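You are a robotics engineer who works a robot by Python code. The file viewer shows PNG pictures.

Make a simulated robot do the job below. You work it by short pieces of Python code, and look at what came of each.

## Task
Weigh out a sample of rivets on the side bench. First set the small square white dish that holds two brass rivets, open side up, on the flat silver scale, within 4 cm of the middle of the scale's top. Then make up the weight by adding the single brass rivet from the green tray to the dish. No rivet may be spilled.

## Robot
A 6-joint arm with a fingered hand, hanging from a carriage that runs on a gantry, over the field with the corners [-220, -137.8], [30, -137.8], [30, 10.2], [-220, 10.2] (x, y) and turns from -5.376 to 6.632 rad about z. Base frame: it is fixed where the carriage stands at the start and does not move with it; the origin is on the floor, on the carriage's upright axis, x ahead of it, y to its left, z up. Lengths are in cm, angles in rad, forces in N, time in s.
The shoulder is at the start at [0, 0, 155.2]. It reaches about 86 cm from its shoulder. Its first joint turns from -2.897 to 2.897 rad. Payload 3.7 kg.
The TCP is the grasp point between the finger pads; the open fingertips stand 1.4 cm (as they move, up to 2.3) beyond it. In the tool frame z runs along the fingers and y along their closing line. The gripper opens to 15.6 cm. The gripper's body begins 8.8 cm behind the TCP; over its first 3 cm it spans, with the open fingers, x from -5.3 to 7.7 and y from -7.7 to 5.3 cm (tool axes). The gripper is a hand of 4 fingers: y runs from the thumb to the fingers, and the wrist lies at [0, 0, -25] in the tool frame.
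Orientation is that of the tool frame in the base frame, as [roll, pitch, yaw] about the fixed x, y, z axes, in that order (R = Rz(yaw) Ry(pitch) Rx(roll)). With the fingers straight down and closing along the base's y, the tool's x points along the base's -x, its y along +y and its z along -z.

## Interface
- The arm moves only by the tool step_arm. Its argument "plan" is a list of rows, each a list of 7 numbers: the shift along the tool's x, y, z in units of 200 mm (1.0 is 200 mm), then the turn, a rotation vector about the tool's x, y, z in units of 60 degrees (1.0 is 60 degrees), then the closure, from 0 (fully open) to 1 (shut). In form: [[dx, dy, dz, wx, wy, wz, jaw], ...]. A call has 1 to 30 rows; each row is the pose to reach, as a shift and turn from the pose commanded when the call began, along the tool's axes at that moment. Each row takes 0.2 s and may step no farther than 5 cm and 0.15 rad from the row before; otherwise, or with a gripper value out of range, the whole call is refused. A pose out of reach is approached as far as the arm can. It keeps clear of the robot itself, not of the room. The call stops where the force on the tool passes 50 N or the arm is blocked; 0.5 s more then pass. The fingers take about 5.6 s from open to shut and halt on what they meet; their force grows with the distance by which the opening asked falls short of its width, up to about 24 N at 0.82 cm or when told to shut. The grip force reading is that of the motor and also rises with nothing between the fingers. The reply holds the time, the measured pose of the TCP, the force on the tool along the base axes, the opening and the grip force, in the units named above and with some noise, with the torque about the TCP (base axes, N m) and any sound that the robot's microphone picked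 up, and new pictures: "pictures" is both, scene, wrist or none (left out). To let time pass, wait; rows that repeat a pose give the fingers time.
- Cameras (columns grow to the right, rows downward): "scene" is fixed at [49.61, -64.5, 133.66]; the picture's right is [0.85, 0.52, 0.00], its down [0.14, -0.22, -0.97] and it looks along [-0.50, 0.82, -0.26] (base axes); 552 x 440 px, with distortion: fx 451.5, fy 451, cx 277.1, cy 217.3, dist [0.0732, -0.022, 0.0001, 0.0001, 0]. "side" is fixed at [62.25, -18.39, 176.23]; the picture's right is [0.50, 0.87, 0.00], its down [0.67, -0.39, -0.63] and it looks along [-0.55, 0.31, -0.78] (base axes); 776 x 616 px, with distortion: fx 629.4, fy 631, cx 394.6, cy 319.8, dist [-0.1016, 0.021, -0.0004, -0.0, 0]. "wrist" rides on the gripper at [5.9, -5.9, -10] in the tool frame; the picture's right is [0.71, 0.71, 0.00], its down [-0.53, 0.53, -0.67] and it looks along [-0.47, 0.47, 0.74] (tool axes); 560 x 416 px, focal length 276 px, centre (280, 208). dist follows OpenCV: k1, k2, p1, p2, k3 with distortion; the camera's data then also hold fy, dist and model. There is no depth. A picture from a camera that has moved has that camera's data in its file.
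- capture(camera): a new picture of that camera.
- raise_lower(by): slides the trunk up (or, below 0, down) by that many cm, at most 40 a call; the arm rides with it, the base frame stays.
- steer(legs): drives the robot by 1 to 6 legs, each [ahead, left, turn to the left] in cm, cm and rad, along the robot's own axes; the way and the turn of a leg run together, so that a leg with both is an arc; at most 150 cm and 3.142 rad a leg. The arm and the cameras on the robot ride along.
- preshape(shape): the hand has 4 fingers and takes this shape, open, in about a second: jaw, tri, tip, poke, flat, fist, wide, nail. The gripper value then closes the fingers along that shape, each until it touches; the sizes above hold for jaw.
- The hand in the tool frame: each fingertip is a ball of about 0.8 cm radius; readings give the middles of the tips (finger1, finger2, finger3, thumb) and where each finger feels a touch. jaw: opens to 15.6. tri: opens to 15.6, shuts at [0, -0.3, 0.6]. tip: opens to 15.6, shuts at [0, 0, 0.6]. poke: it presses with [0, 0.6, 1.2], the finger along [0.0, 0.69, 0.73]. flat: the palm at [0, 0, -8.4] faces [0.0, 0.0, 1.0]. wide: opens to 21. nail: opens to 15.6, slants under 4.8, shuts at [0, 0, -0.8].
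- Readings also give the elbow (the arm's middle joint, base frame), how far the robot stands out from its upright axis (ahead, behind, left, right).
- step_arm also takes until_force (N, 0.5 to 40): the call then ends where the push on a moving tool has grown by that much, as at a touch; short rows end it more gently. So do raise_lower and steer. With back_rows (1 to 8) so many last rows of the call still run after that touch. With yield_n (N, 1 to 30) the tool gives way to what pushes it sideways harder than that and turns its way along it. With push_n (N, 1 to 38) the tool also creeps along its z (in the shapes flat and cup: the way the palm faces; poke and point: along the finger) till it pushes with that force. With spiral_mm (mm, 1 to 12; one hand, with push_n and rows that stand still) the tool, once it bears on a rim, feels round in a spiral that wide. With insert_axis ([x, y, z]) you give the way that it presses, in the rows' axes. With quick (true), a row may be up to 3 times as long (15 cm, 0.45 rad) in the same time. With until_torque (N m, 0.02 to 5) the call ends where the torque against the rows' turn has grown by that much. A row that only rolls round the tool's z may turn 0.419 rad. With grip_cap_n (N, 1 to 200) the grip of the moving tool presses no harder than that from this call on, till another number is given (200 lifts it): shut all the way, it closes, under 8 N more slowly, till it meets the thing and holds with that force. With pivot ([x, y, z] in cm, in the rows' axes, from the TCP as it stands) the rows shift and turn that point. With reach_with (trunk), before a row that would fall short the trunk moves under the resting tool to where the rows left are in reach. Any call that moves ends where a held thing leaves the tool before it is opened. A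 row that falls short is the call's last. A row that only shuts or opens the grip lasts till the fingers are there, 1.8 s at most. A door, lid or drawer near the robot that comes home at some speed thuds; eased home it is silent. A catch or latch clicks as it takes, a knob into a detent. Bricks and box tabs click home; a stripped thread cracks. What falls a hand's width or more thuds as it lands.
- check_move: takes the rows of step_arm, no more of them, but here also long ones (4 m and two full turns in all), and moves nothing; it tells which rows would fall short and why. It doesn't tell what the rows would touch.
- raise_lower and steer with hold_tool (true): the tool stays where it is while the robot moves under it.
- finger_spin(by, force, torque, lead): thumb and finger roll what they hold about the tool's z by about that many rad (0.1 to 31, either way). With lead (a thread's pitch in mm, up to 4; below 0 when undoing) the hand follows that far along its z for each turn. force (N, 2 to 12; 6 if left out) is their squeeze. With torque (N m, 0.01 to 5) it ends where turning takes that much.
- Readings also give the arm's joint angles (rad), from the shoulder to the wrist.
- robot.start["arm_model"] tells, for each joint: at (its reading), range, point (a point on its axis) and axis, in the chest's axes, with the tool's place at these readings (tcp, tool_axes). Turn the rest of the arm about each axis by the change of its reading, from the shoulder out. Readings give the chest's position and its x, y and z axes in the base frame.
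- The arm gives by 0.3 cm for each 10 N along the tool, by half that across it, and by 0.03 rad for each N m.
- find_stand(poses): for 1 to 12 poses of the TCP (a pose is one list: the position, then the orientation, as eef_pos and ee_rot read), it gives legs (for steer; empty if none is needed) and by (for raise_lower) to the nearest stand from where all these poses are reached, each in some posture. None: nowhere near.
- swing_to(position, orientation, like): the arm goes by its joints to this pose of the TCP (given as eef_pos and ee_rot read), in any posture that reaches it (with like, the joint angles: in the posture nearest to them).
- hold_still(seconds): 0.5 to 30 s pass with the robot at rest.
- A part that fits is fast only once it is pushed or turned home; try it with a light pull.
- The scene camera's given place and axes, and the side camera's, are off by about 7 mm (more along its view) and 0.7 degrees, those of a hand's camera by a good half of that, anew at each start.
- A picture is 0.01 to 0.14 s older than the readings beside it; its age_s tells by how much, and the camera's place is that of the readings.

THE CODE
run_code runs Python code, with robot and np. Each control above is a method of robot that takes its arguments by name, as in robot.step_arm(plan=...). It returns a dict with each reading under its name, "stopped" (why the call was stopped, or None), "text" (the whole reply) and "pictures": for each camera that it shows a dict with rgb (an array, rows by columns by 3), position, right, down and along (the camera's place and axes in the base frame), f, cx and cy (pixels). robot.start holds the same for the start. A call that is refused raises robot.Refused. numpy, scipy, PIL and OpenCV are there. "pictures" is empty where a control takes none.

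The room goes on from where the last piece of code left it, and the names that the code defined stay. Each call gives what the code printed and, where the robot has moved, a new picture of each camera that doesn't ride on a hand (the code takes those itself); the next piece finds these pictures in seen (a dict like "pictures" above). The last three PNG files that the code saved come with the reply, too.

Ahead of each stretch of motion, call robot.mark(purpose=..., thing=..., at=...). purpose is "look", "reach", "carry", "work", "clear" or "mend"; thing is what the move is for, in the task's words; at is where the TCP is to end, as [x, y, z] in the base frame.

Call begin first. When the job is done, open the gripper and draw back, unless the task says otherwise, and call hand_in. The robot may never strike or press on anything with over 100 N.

Request:
begin()

```text
The code runs in /workdir/runs/start0.
t: 0.0
eef_pos: [25.87, 43.57, 114.3]
ee_rot: [3.141, 0.0, 3.14]
contact_force: [0.5, 0.6, 1.1]
wrist_torque: [0.01, 0.01, -0.01]
finger_gap: 15.59
grip_force: 0.1
shape: jaw
fingertips: [[8.62, -0.01, 0.56], [0.09, 8.65, 0.54], [-8.53, 0.0, 0.58], [0.05, -8.58, 0.6]]
joint angles: [-1.033, 0.717, 0.0, 1.269, 0.0, -1.986, -0.538]
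elbow: [12.66, 21.36, 132.29]
trunk travel left (down, up): [-61.8, 6.1]
robot x, y, heading: [0.17, -0.01, -0.003]
stands out: [35.4, 9.4, 53.0, 9.4]
chest position: [-0.03, 0.01, 155.2]
chest axes: [[1.0, 0.0, 0.0], [0.0, 1.0, 0.0], [0.0, 0.0, 1.0]]
at 0 s; pictures: scene, side
```

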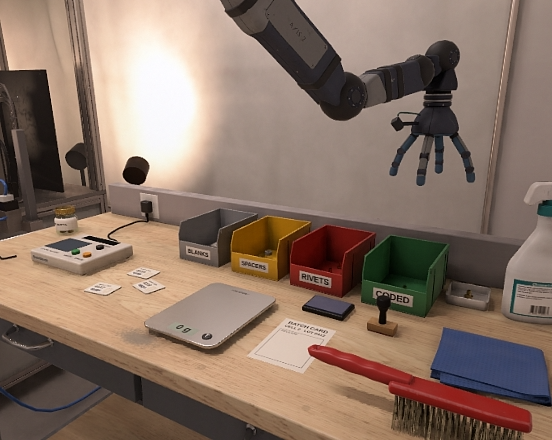

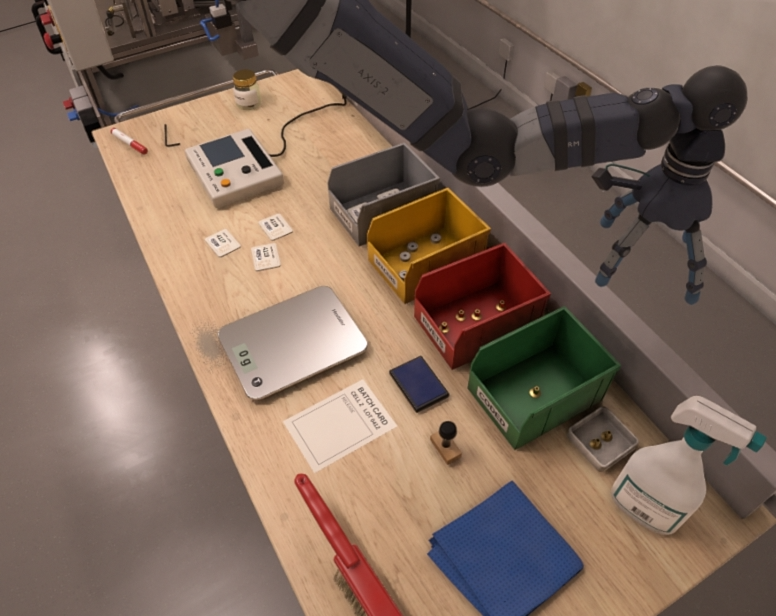

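```python
import numpy as np, cv2
from PIL import Image
print(robot.start.keys())
for k,v in robot.start.items():
    if k not in('pictures','text'): print(k,v)
P={}
for c in ['scene','side','wrist']:
    r=robot.capture(camera=c)
    p=r['pictures'][c]; P[c]=p
    print(c,{k:v for k,v in p.items() if k!='rgb'})
Image.fromarray(P['wrist']['rgb']).resize((1120,832),Image.LANCZOS).save('w.png')
Image.fromarray(P['side']['rgb']).crop((440,280,776,560)).resize((1344,1120),Image.LANCZOS).save('s.png')
Image.fromarray(P['scene']['rgb']).crop((340,170,552,350)).resize((1272,1080),Image.LANCZOS).save('c.png')
```

```text
dict_keys(['stopped', 'text', 't', 'eef_pos', 'ee_rot', 'contact_force', 'wrist_torque', 'finger_gap', 'grip_force', 'shape', 'fingertips', 'joint angles', 'elbow', 'trunk travel left (down, up)', 'robot x, y, heading', 'stands out', 'chest position', 'chest axes', 'pictures', 'arm_model'])
stopped None
t 0.0
eef_pos [25.87, 43.57, 114.3]
ee_rot [3.141, 0.0, 3.14]
contact_force [0.5, 0.6, 1.1]
wrist_torque [0.01, 0.01, -0.01]
finger_gap 15.59
grip_force 0.1
shape jaw
fingertips [[8.62, -0.01, 0.56], [0.09, 8.65, 0.54], [-8.53, 0.0, 0.58], [0.05, -8.58, 0.6]]
joint angles [-1.033, 0.717, 0.0, 1.269, 0.0, -1.986, -0.538]
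elbow [12.66, 21.36, 132.29]
trunk travel left (down, up) [-61.8, 6.1]
robot x, y, heading [0.17, -0.01, -0.003]
stands out [35.4, 9.4, 53.0, 9.4]
chest position [-0.03, 0.01, 155.2]
chest axes [[1.0, 0.0, 0.0], [0.0, 1.0, 0.0], [0.0, 0.0, 1.0]]
arm_model {'at': [-1.03323, 0.71646, 0.0, 1.26903, 0.0, -1.98549, -0.53756], 'range': [[-2.86234, 2.86234], [-1.15192, 2.16421], [0.0, 0.0], [0.03491, 2.56563], [-1.46608, 1.46608], [-2.00713, 2.00713], [-3.00197, 3.00197]], 'point': [[0.0, 0.0, 9.84], [0.0, 0.0, 0.0], [3.42, 5.74, -7.68], [12.77, 21.42, -23.29], [22.51, 37.76, -18.75], [25.94, 43.51, -15.8], [25.94, 43.51, -22.8]], 'axis': [[0.0, 0.0, -1.0], [0.8589, -0.5121, 0.0], [0.0, 0.0, 0.0], [0.8589, -0.5121, 0.0], [0.2063, 0.3461, -0.9152], [0.859, -0.512, 0.0], [0.0, 0.0, -1.0]], 'slides': [False, False, False, False, False, False, False], 'tcp': [25.94, 43.51, -40.83], 'tool_axes': [[-1.0, -0.0001, 0.0], [-0.0001, 1.0, 0.0], [0.0, 0.0, -1.0]]}
scene {'position': array([ 49.61, -64.5 , 133.66]), 'right': array([0.8537, 0.5208, 0.    ]), 'down': array([ 0.1355, -0.2221, -0.9656]), 'along': array([-0.5028,  0.8243, -0.2602]), 'f': 451.5, 'cx': 277.1, 'cy': 217.3, 'fy': 451.0, 'dist': array([ 0.0732, -0.022 ,  0.0001,  0.0001,  0.    ]), 'model': 'radial', 'age_s': 0.048}
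side {'position': array([ 62.25, -18.39, 176.23]), 'right': array([0.4979, 0.8672, 0.    ]), 'down': array([ 0.6737, -0.3868, -0.6297]), 'along': array([-0.5461,  0.3135, -0.7769]), 'f': 629.4, 'cx': 394.6, 'cy': 319.8, 'fy': 631.0, 'dist': array([-0.1016,  0.021 , -0.0004, -0.    ,  0.    ]), 'model': 'radial', 'age_s': 0.035}
wrist {'position': array([ 20.03,  37.62, 124.28]), 'right': array([-7.078e-01,  7.065e-01,  5.000e-04]), 'down': array([0.5261, 0.5266, 0.6678]), 'along': array([ 0.4716,  0.4729, -0.7443]), 'f': 276.1, 'cx': 280.0, 'cy': 208.0, 'age_s': 0.043}
at 0 s; pictures: w.png, s.png, c.png
```

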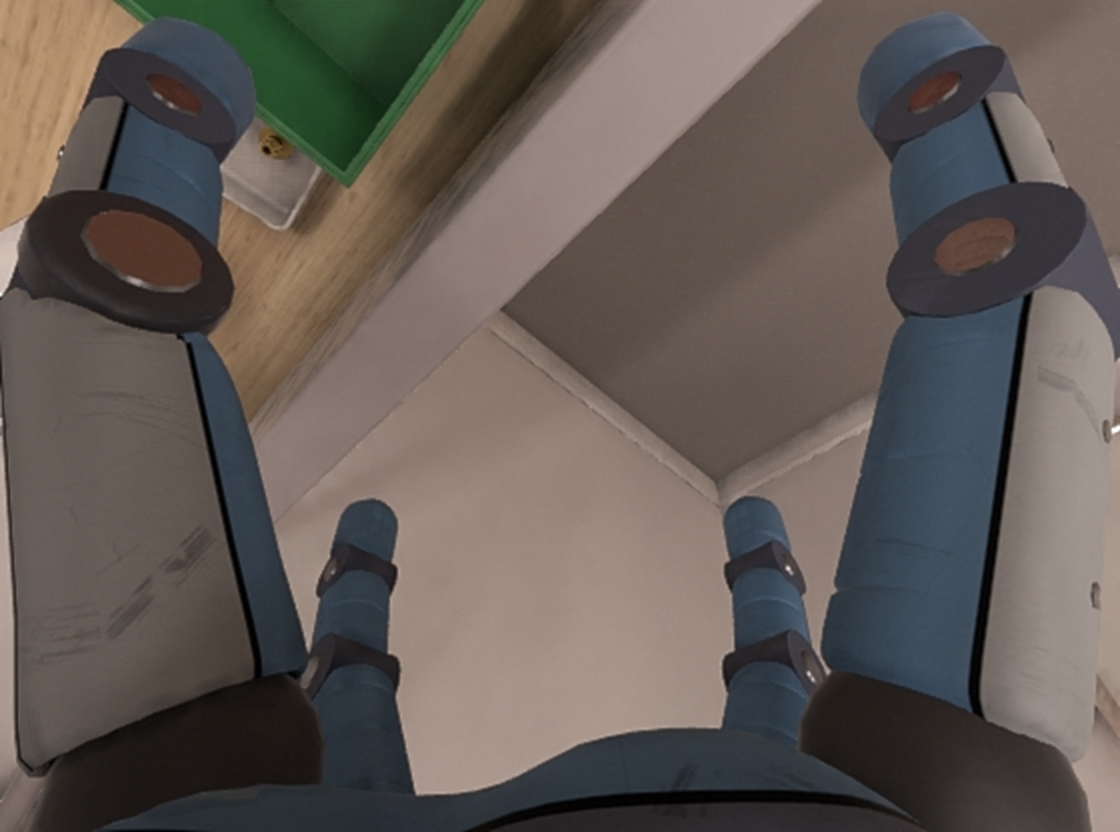

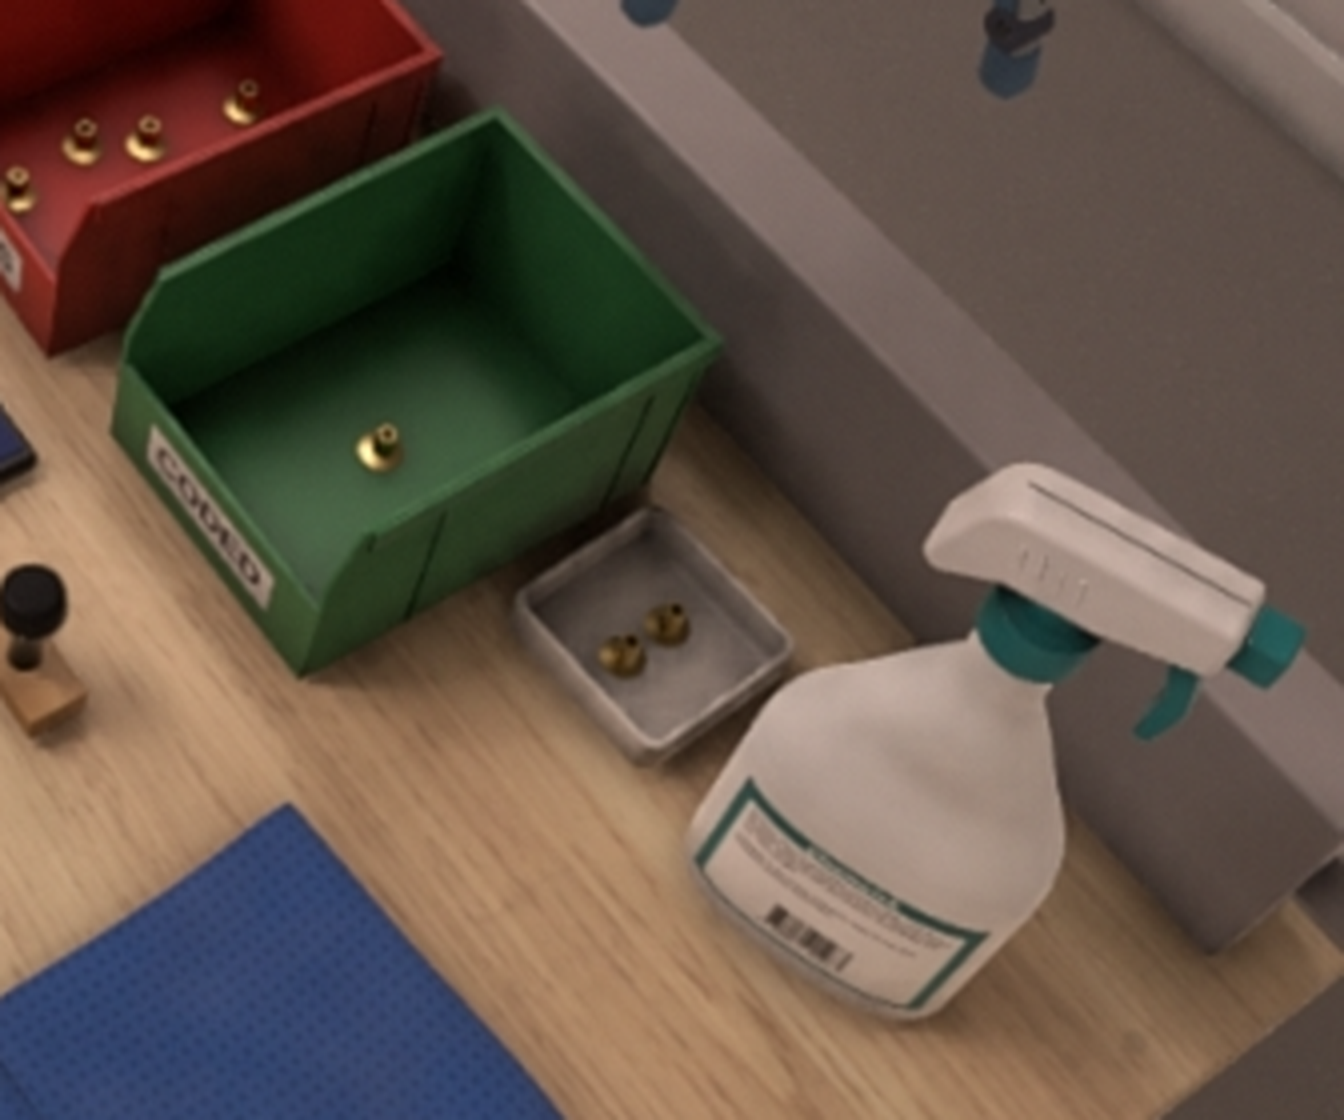

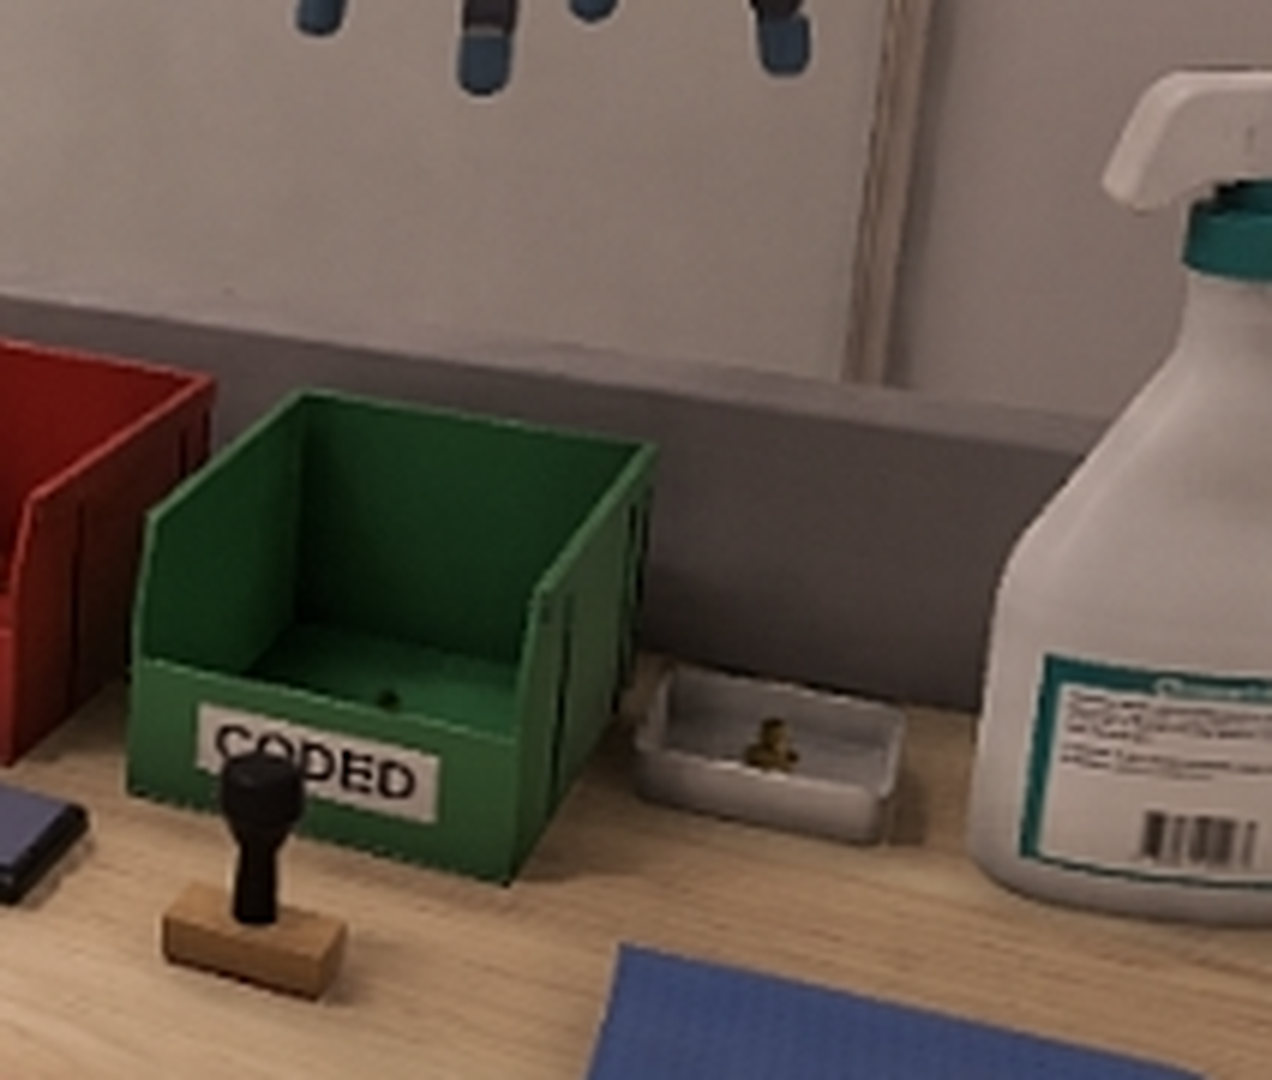

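```python
from scipy.spatial.transform import Rotation as Rot
from scipy.optimize import least_squares
def K(p): return np.array([[p['f'],0,p['cx']],[0,p.get('fy',p['f']),p['cy']],[0,0,1.]])
def D(p): return np.array(p.get('dist',np.zeros(5)),float)
def Rm(p): return np.array([p['right'],p['down'],p['along']],float)
def ray(p,uv):
    x=cv2.undistortPoints(np.array([[uv]],float),K(p),D(p))[0,0]
    d=Rm(p).T@np.array([x[0],x[1],1]); return np.array(p['position'],float),d/np.linalg.norm(d)
def proj(p,X):
    X=np.atleast_2d(np.array(X,float)); c=(X-p['position'])@Rm(p).T
    return cv2.projectPoints(c,np.zeros(3),np.zeros(3),K(p),D(p))[0][:,0]
def tri(*obs):
    A=np.zeros((3,3));b=np.zeros(3);rs=[ray(*o) for o in obs]
    for o,d in rs:
        M=np.eye(3)-np.outer(d,d);A+=M;b+=M@o
    X=np.linalg.solve(A,b)
    return X,[round(float(np.linalg.norm(np.cross(X-o,d))),2) for o,d in rs]
def onz(p,uv,z):
    o,d=ray(p,uv);return o+d*(z-o[2])/d[2]
def avg(c,n=6):
    ims=[];
    for i in range(n):
        p=robot.capture(camera=c)['pictures'][c];ims.append(p['rgb'].astype(float))
    p=dict(p);p['rgb']=np.clip(np.mean(ims,0)+.5,0,255).astype(np.uint8);return p
def crop(p,box,s,name,pts=None,gamma=1.0):
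    a=p['rgb']
    if gamma!=1: a=(255*(a/255.)**gamma).astype(np.uint8)
    im=np.array(Image.fromarray(a).crop(box).resize(((box[2]-box[0])*s,(box[3]-box[1])*s),Image.BICUBIC))
    if pts is not None:
        for u,v in pts: cv2.circle(im,(int((u+.5-box[0])*s),int((v+.5-box[1])*s)),3,(255,0,255),-1)
    Image.fromarray(im).save(name)
S=lambda x,y:(440+x/4-.5,280+y/4-.5)
C=lambda x,y:(340+x/6-.5,170+y/6-.5)
pairs={'bin_FR_bot':(S(303,675),C(510,882)),'bin_FL_bot':(S(112,432),C(130,792)),'bin_BL_top':(S(499,107),C(303,392)),'bin_BR_top':(S(723,345),C(657,446)),
'bin_FL_top':(S(163,270),C(150,515)),'bin_FR_top':(S(372,537),C(540,592)),
'dishFL':(S(516,600),C(638,742)),'dishFR':(S(652,756),C(885,795)),'dishBR':(S(794,647),C(905,707)),'dishBL':(S(650,508),C(672,664)),
'rivet_top':(S(388,432),C(388,697)),'stamp':(S(33,597),C(262,785)),'spray_back':(S(928,552),C(1110,195)),'spray_neck':(S(1038,635),C(1270,240))}
for k,(s,c) in pairs.items():
    X,e=tri((P['side'],s),(P['scene'],c));print(k,X.round(2),e)
crop(P['side'],(200,260,400,420),6,'s.png');crop(P['scene'],(130,260,300,370),7,'c.png')
```

```text
bin_FR_bot [32.66 19.05 91.88] [0.56, 0.56]
bin_FL_bot [19.95 18.89 91.77] [0.66, 0.66]
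bin_BL_top [ 19.94  36.09 101.75] [0.7, 0.7]
bin_BR_top [ 33.04  35.88 101.93] [0.71, 0.71]
bin_FL_top [ 19.73  20.21 101.5 ] [0.7, 0.7]
bin_FR_top [ 32.75  20.   101.5 ] [0.71, 0.71]
dishFL [34.91 26.71 94.3 ] [0.67, 0.67]
dishFR [42.4  26.96 94.23] [0.63, 0.63]
dishBR [41.95 34.29 94.51] [0.54, 0.54]
dishBL [34.6  33.52 94.65] [0.63, 0.63]
rivet_top [26.29 27.48 93.62] [0.67, 0.67]
stamp [27.22 10.05 97.5 ] [0.59, 0.59]
spray_back [ 46.36  26.81 114.74] [0.76, 0.76]
spray_neck [ 50.11  28.36 113.65] [0.4, 0.4]
at 0 s; pictures: s.png, c.png
```

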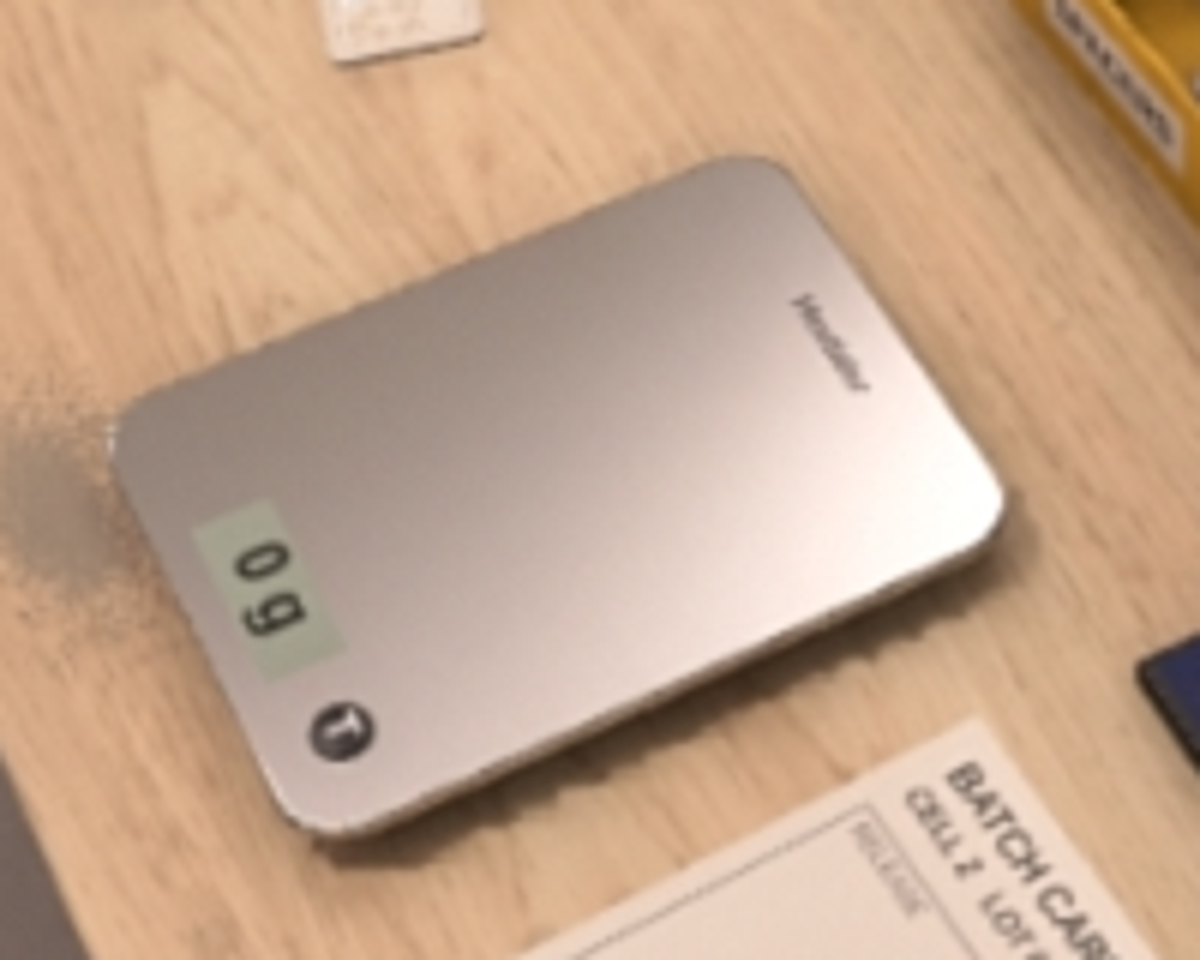

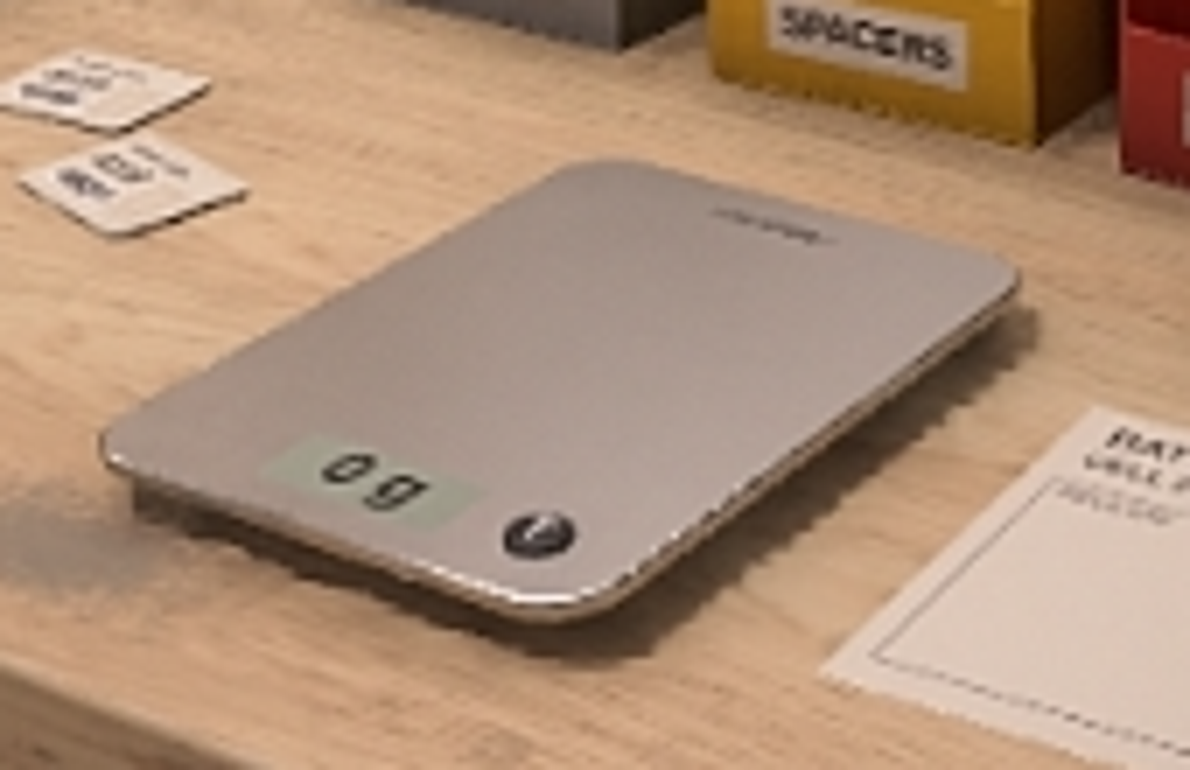

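```python
for c in P: P[c]=avg(c,5)
def pose(r): return np.array(r['eef_pos'],float),Rot.from_euler('xyz',r['ee_rot']).as_matrix()
rs=[robot.capture(camera='wrist') for i in range(4)]
print(rs[0]['text'])
p0,R0=pose(robot.start)
tips0=p0+np.array(robot.start['fingertips'])@R0.T
print(tips0)
print(proj(P['side'],tips0),proj(P['scene'],tips0))
crop(P['side'],(570,140,740,320),6,'s.png',proj(P['side'],tips0),0.7);crop(P['scene'],(375,85,490,195),9,'c.png',proj(P['scene'],tips0),0.7)
crop(P['wrist'],(0,0,260,160),5,'w.png',None,0.7)
```

```text
taken
[[ 17.24999553  43.57406057 113.73999417]
 [ 25.79377707  52.22045088 113.76512655]
 [ 34.39998973  43.55675841 113.7200001 ]
 [ 25.80633567  34.99044761 113.69491514]]
[[604.73702062 219.34182647]
 [686.92323478 234.44393747]
 [689.38189946 294.81841687]
 [600.14152312 277.15232986]] [[394.7873683  179.75869054]
 [439.76910368 177.3834209 ]
 [471.37577134 186.79916997]
 [421.55302922 189.614186  ]]
at 0 s; pictures: s.png, c.png, w.png
```

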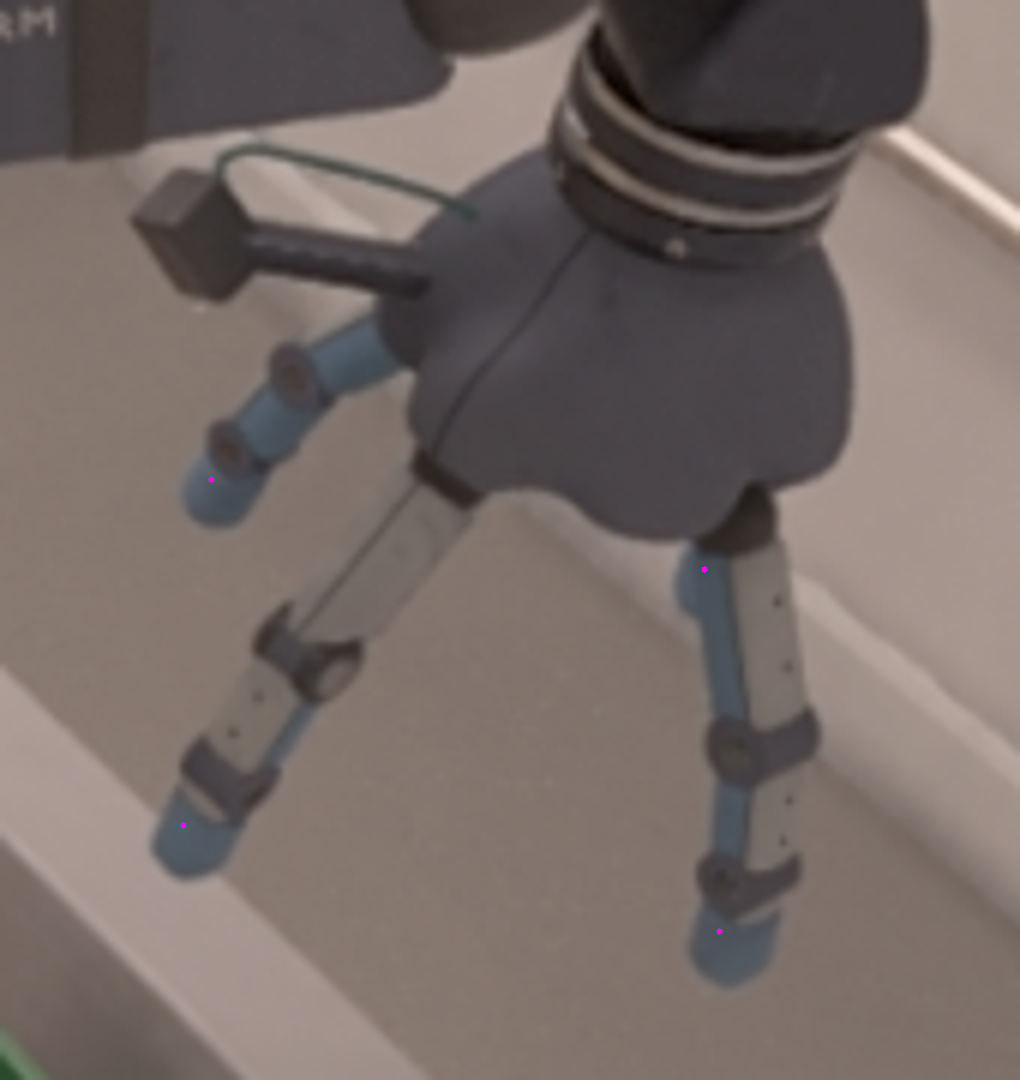

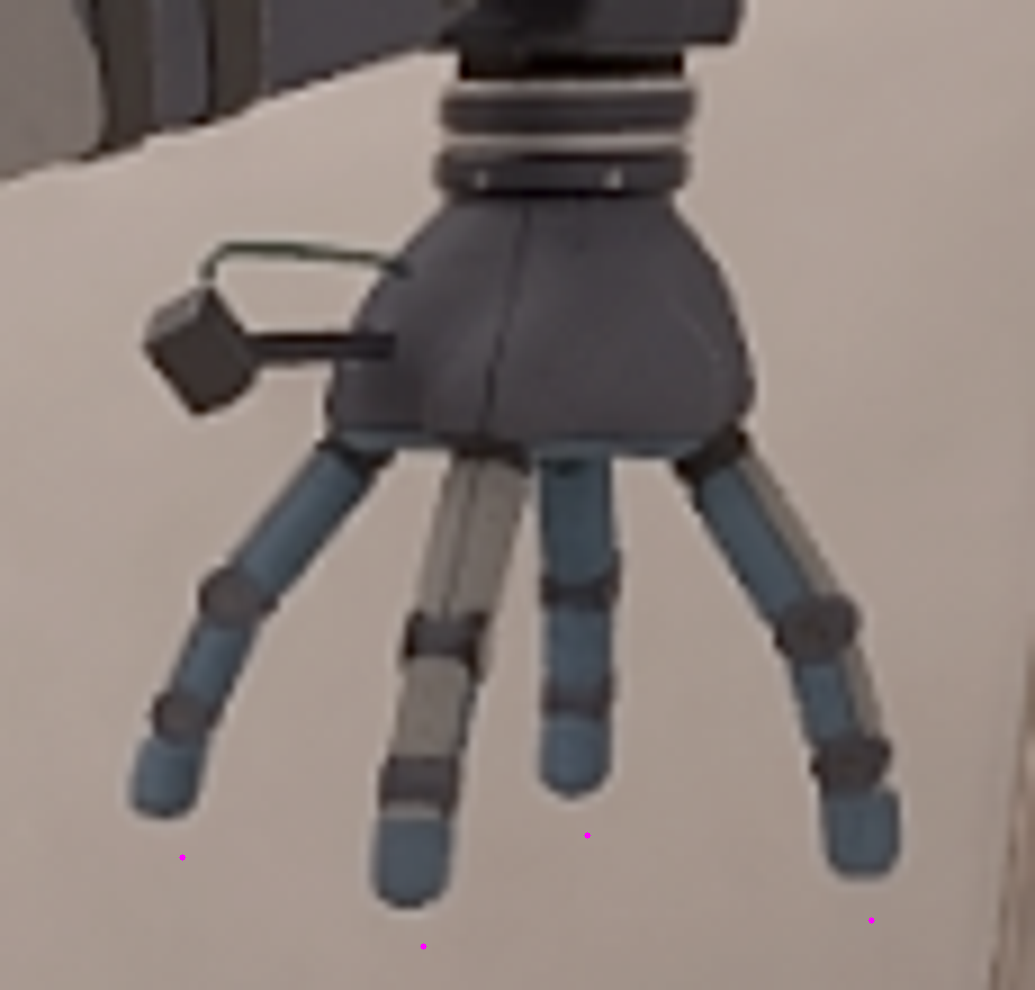

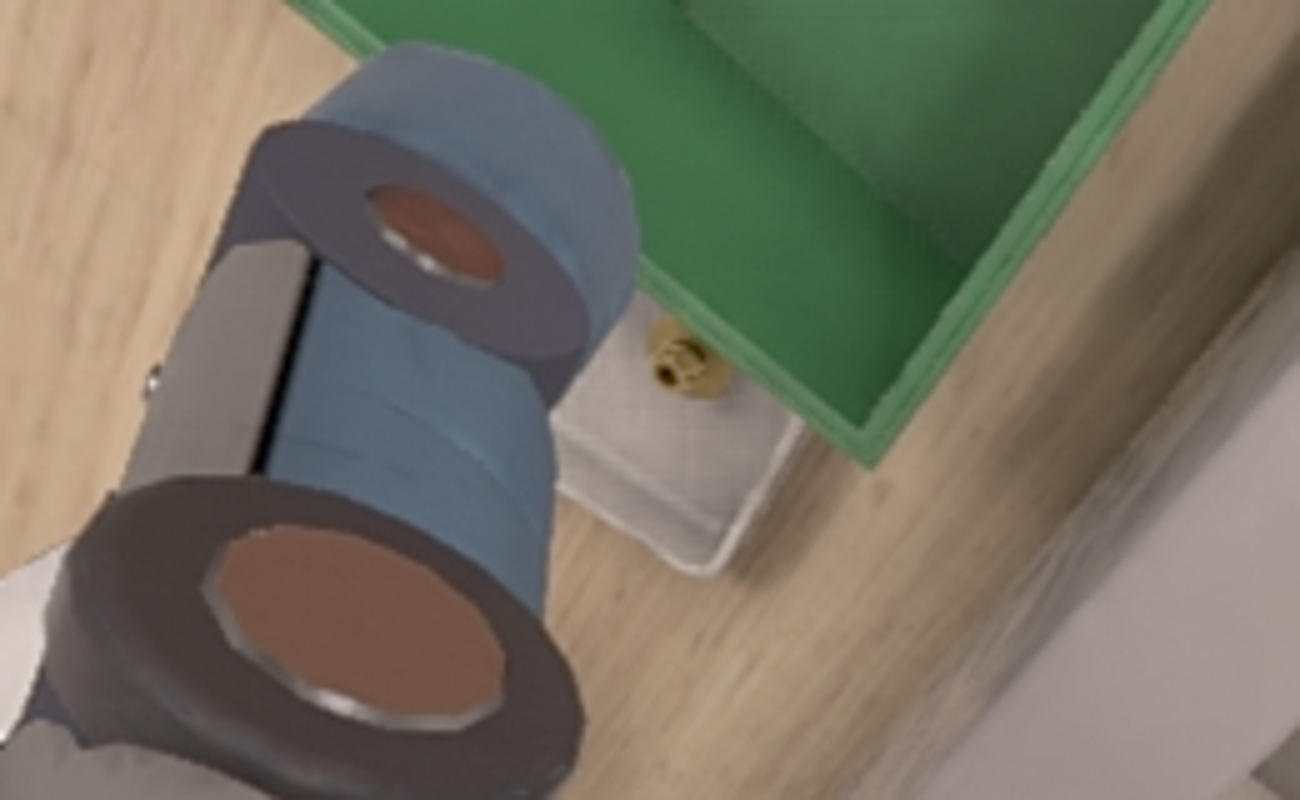

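```python
def Z(x0,y0,s): return lambda x,y:(x0+x/s-.5,y0+y/s-.5)
S2=Z(570,140,6);C2=Z(375,85,9);S3=Z(200,260,6);C3=Z(130,260,7);W1=Z(0,0,5);W2=Z(0,0,2)
def adj(p,x):
    q=dict(p);R=Rm(p);q['position']=np.array(p['position'])+R.T@x[:3]
    R2=Rot.from_rotvec(x[3:]).as_matrix()@R;q['right'],q['down'],q['along']=R2;return q
known=[('side',P['side'],S2(217,493),tips0[0],1),('side',P['side'],S2(730,947),tips0[2],1),('side',P['side'],S2(190,843),tips0[3],1),
('scene',P['scene'],C2(164,785),tips0[0],.7),('scene',P['scene'],C2(574,767),tips0[1],.7),('scene',P['scene'],C2(862,843),tips0[2],.7),('scene',P['scene'],C2(409,872),tips0[3],.7),
('wrist',P['wrist'],W2(368,527),tips0[2],2),('wrist',P['wrist'],W2(753,525),tips0[1],2)]
print(proj(P['wrist'],tips0)*2)
feat={k:[('side',P['side'],s),('scene',P['scene'],c)] for k,(s,c) in pairs.items() if k!='spray_neck'}
feat['bin_BR_top'].append(('wrist',P['wrist'],W1(872,470)))
feat['dishBR'].append(('wrist',P['wrist'],W1(703,575)))
for k,s,c in [('T',(342,731),(539,535)),('zero',(262,560),(345,467)),('logo',(830,343),(772,227)),('card',(975,716),(1094,406)),('cardin',(862,801),(1054,476))]:
    feat[k]=[('side',P['side'],S3(*s)),('scene',P['scene'],C3(*c))]
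cams=['side','scene','wrist']
def BA():
    names=list(feat)
    X0=np.array([tri(*[(o[1],o[2]) for o in feat[k]])[0] for k in names])
    def res(v):
        cx=dict(zip(cams,v[:18].reshape(3,6)));X=v[18:].reshape(-1,3);o=[]
        for c,w in zip(cams,[1,1,.55]): o+=list(cx[c]/np.array([.4,.4,.7,.008,.008,.008])/w)
        for c,p,uv,Xk,s in known: o+=list((proj(adj(p,cx[c]),Xk)[0]-uv)/s)
        for k,Xk in zip(names,X):
            for c,p,uv in feat[k]: o+=list((proj(adj(p,cx[c]),Xk)[0]-uv)/(0.8 if c!='wrist' else 1.2))
        return np.array(o)
    s=least_squares(res,np.r_[np.zeros(18),X0.ravel()])
    cx=dict(zip(cams,s.x[:18].reshape(3,6)));X=dict(zip(names,s.x[18:].reshape(-1,3)))
    print('rms',np.sqrt(np.mean(s.fun**2)),'max',abs(s.fun).max())
    for c in cx: print(c,cx[c].round(3))
    for k in X: print(k,X[k].round(2))
    return cx,X
cx,X=BA()
A={c:adj(P[c],cx[c]) for c in cams}
zs=X['T'][2]
cs=np.array([onz(A['side'],S3(*q),zs) for q in [(92,420),(762,135),(1022,520),(312,852)]]);print(cs.round(2),cs.mean(0))
for k,s,c in [('neck',S(1038,635),(546+3,210)),]:
    print(k,tri((A['side'],s),(A['scene'],c)))
zt=X['card'][2]
for q in [(690,850),(800,985),(910,1022),(1030,930),(1213,955),(700,405)]: print(q,onz(A['side'],S(*q),zt).round(1))
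for q in [(928,552),(1020,465),(1265,590),(1300,635),(1225,670),(985,545)]: print(q,onz(A['side'],S(*q),116).round(1))
```

```text
[[924.3490541   99.08885534]
 [757.16948736 533.06343313]
 [370.63710943 531.04719943]
 [208.84890098  96.53565526]]
rms 0.39673845417571074 max 1.4050388222736387
side [-0.084 -0.395  0.014 -0.     0.001 -0.002]
scene [ 0.235  0.539  0.355  0.009 -0.002 -0.008]
wrist [ 0.11   0.15  -0.097  0.001 -0.001 -0.001]
bin_FR_bot [32.18 19.9  89.97]
bin_FL_bot [19.28 19.76 89.94]
bin_BL_top [19.19 37.58 99.78]
bin_BR_top [32.58 37.36 99.89]
bin_FL_top [19.07 21.17 99.81]
bin_FR_top [32.31 20.95 99.71]
dishFL [34.47 27.84 92.24]
dishFR [42.09 28.11 92.11]
dishBR [41.61 35.69 92.25]
dishBL [34.12 34.9  92.46]
rivet_top [25.69 28.63 91.6 ]
stamp [26.7  10.69 95.89]
spray_back [ 46.17  28.19 112.86]
T [ 2.04 -9.88 91.6 ]
zero [-4.54 -9.68 91.52]
logo [-3.4   7.63 91.62]
card [ 9.08  5.67 89.87]
cardin [10.06  1.72 89.91]
[[-11.52 -12.15  91.6 ]
 [-11.75   9.51  91.6 ]
 [  5.02   9.42  91.6 ]
 [  5.23 -12.02  91.6 ]] [-3.25501868 -1.31205414 91.60490064]
neck (array([ 49.78915221,  29.93724808, 111.54511169]), [0.06, 0.06])
(690, 850) [45.2 28.  89.9]
(800, 985) [51.2 28.  89.9]
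(910, 1022) [54.4 30.5 89.9]
(1030, 930) [54.2 36.8 89.9]
(1213, 955) [58.5 41.9 89.9]
(700, 405) [30.5 41.7 89.9]
(928, 552) [ 47.1  25.9 116. ]
(1020, 465) [ 46.4  30.3 116. ]
(1265, 590) [ 53.   33.4 116. ]
(1300, 635) [ 54.5  33.1 116. ]
(1225, 670) [ 54.1  30.4 116. ]
(985, 545) [ 47.7  27.5 116. ]
at 0 s; pictures: none, as the robot has not moved
```

```python
robot.mark(purpose="reach",thing="small square white dish",at=[33.0,38.0,114.3])
r=robot.steer(legs=[[22,-13,0.35]])
print(r['text'])
W_1=avg('wrist',3)
crop(W_1,(0,0,560,416),2,'w.png',None,0.8)
r1=r
```

```text
t: 2.0
eef_pos: [33.48, 40.92, 114.26]
ee_rot: [-3.141, 0.0, -2.794]
contact_force: [-0.6, 0.3, -0.9]
wrist_torque: [0.01, -0.03, 0.0]
finger_gap: 15.59
grip_force: 0.1
shape: jaw
fingertips: [[8.62, -0.01, 0.56], [0.09, 8.65, 0.54], [-8.53, 0.0, 0.58], [0.05, -8.58, 0.6]]
joint angles: [-1.033, 0.717, 0.0, 1.269, 0.0, -1.986, -0.538]
elbow: [28.68, 15.78, 131.92]
trunk travel left (down, up): [-61.8, 6.1]
robot x, y, heading: [23.85, -8.74, 0.35]
stands out: [35.4, 9.4, 53.0, 9.4]
chest position: [23.87, -8.75, 155.14]
chest axes: [[0.9402, 0.3407, 0.0], [-0.3407, 0.9402, 0.0], [0.0, 0.0, 1.0]]
at 2 s; pictures: scene, side, w.png
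```

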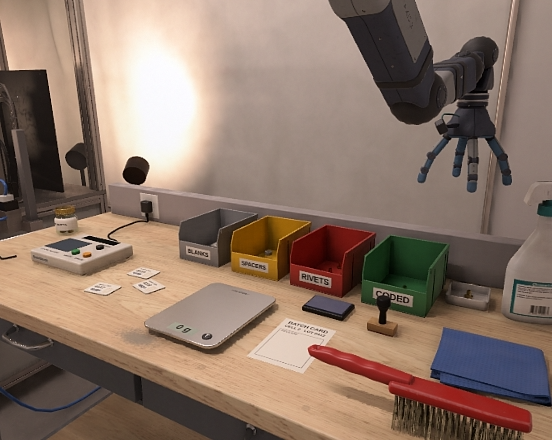

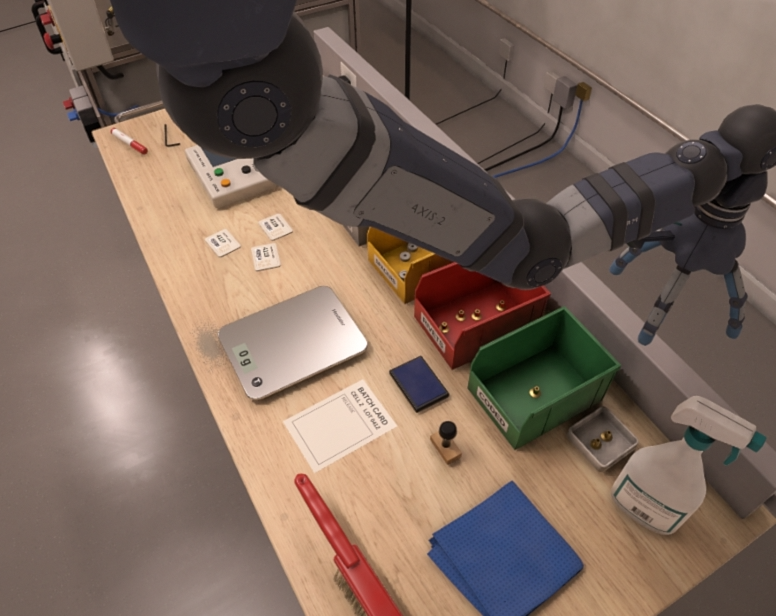

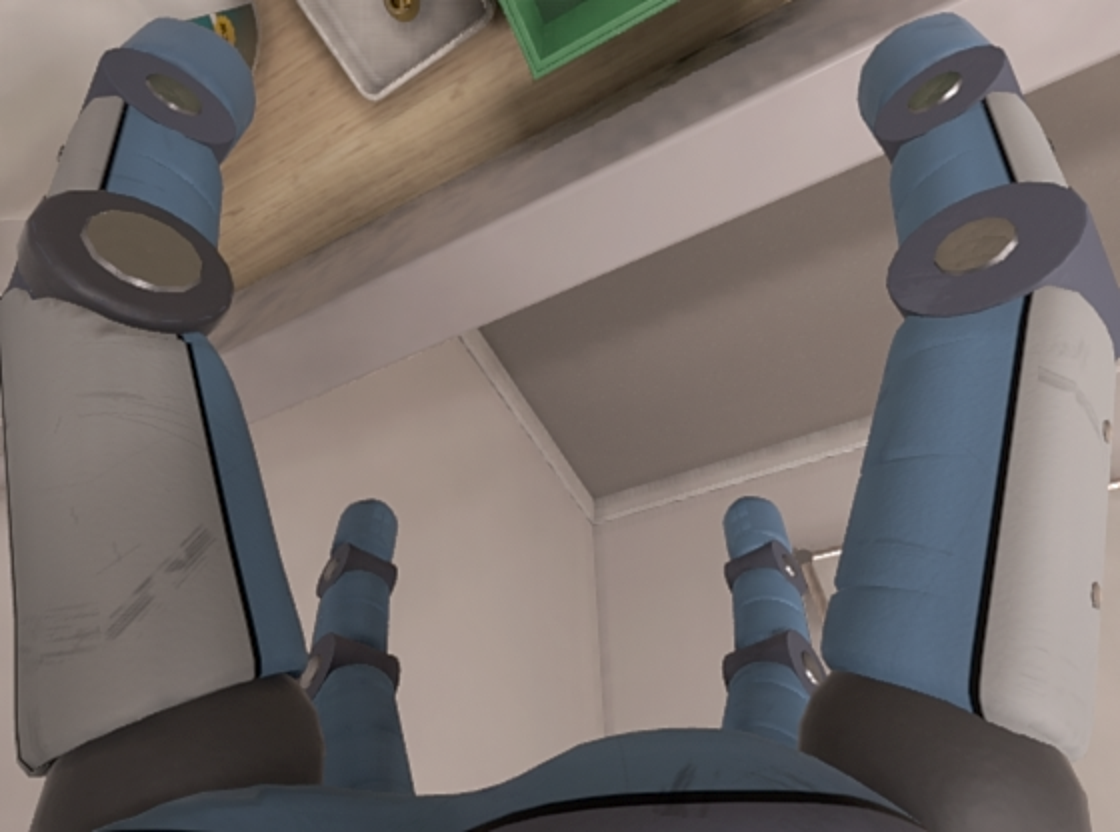

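```python
def Rdown(yaw): return Rot.from_euler('xyz',[np.pi,0,np.pi+yaw]).as_matrix()
def rows_from(p,R,ps,Rs,js):
    return [[*map(float,R.T@(np.array(q)-p)/20),*map(float,Rot.from_matrix(R.T@Q).as_rotvec()/(np.pi/3)),float(j)] for q,Q,j in zip(ps,Rs,js)]
def ease(t): return t*t*(3-2*t)
def line(p,R,p1,R1,n):
    rv=Rot.from_matrix(R.T@R1).as_rotvec();s=ease(np.arange(1,n+1)/n)
    return [p+(np.array(p1)-p)*a for a in s],[R@Rot.from_rotvec(rv*a).as_matrix() for a in s]
p,R=pose(r)
tgt=np.array([38.2,28.0,102.5]);n=22
ps,Rs=line(p,R,tgt,Rdown(np.radians(48)),n)
js=np.minimum(0.8,np.arange(1,n+1)*0.04)
plan=rows_from(p,R,ps,Rs,js)
ck=robot.check_move(plan=plan);print(ck['text'])
# later poses, as a check only
Rg=Rdown(np.radians(48))
print(robot.check_move(plan=rows_from(p,R,[tgt,[38.2,28,91.8],[38.2,28,103.5],[20,14,103.5],[5,2,100],[-3.3,-5,93.5]],[Rg]*6,[.8]*6))['text'])
for q,Q,i in list(zip(ps,Rs,range(n)))[::3]:
    rad=8.6-7.8*max(0,(i*0.2)/5.6)
    t=q+np.array([[rad,0,.6],[0,rad,.6],[-rad,0,.6],[0,-rad,.6]])@Q.T
    print(i,q.round(1),t[:,0].max().round(1))
```

```text
every row is in reach
fingertips at the last pose, as now bent (base frame): [[32.4, 21.7, 102.0], [31.8, 33.9, 102.0], [44.0, 34.5, 102.0], [44.6, 22.4, 101.9]]
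every row is in reach
fingertips at the last pose, as now bent (base frame): [[-9.0, -11.3, 92.9], [-9.7, 0.9, 93.0], [2.5, 1.5, 92.9], [3.1, -10.6, 92.9]]
0 [ 33.5  40.8 114.2] 41.6
3 [ 33.9  39.8 113.2] 41.1
6 [ 34.6  37.8 111.4] 40.8
9 [ 35.5  35.3 109.2] 40.7
12 [ 36.5  32.7 106.8] 40.6
15 [ 37.3  30.4 104.6] 40.6
18 [ 38.   28.7 103.1] 40.6
21 [ 38.2  28.  102.5] 40.2
at 2 s; pictures: scene, side
```

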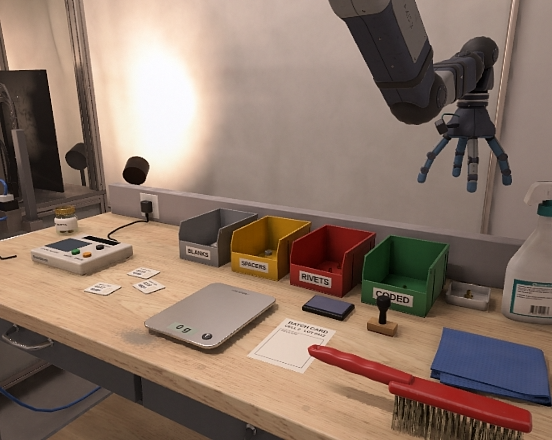

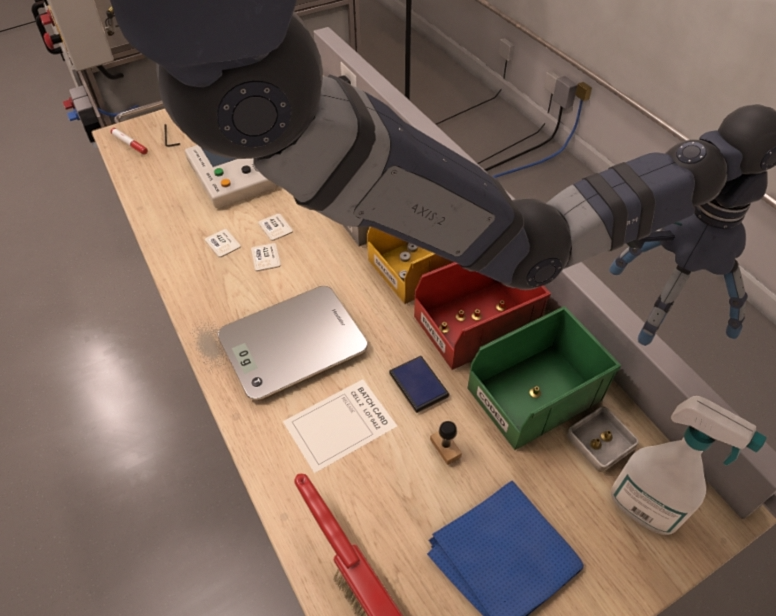

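```python
robot.mark(purpose="reach",thing="small square white dish",at=list(map(float,tgt)))
r=robot.step_arm(plan=plan);print(r['text']);r2=r
W_2=avg('wrist',4);S_2=avg('side',4);C_2=avg('scene',4)
crop(W_2,(0,0,560,416),2,'w.png',None,0.8)
def tipsof(r):
    p,R=pose(r);return p+np.array(r['fingertips'])@R.T
crop(S_2,(500,270,740,500),5,'s.png',proj(A['side'],tipsof(r)),0.7)
crop(C_2,(410,130,552,330),6,'c.png',proj(A['scene'],tipsof(r)),0.7)
```

```text
t: 6.8
eef_pos: [38.25, 28.03, 102.43]
ee_rot: [3.139, 0.003, -2.308]
contact_force: [0.6, -0.4, -0.5]
wrist_torque: [0.0, 0.0, -0.01]
finger_gap: 3.03
grip_force: 0.1
shape: jaw
fingertips: [[1.63, -0.02, 0.24], [0.0, 1.64, 0.33], [-1.62, -0.01, 0.31], [0.01, -1.91, 0.38]]
joint angles: [-0.855, 0.286, 0.0, 1.567, -0.002, -1.848, -1.201]
elbow: [28.63, 3.2, 123.67]
joints allow a turn about the tool's z of: [4.189, -1.745]
trunk travel left (down, up): [-61.8, 6.1]
robot x, y, heading: [23.78, -8.79, 0.348]
stands out: [31.9, 9.4, 35.8, 9.4]
chest position: [23.88, -8.85, 155.2]
chest axes: [[0.9401, 0.341, 0.0], [-0.341, 0.9401, 0.0], [0.0, 0.0, 1.0]]
at 7 s; pictures: scene, side, w.png, s.png, c.png
```

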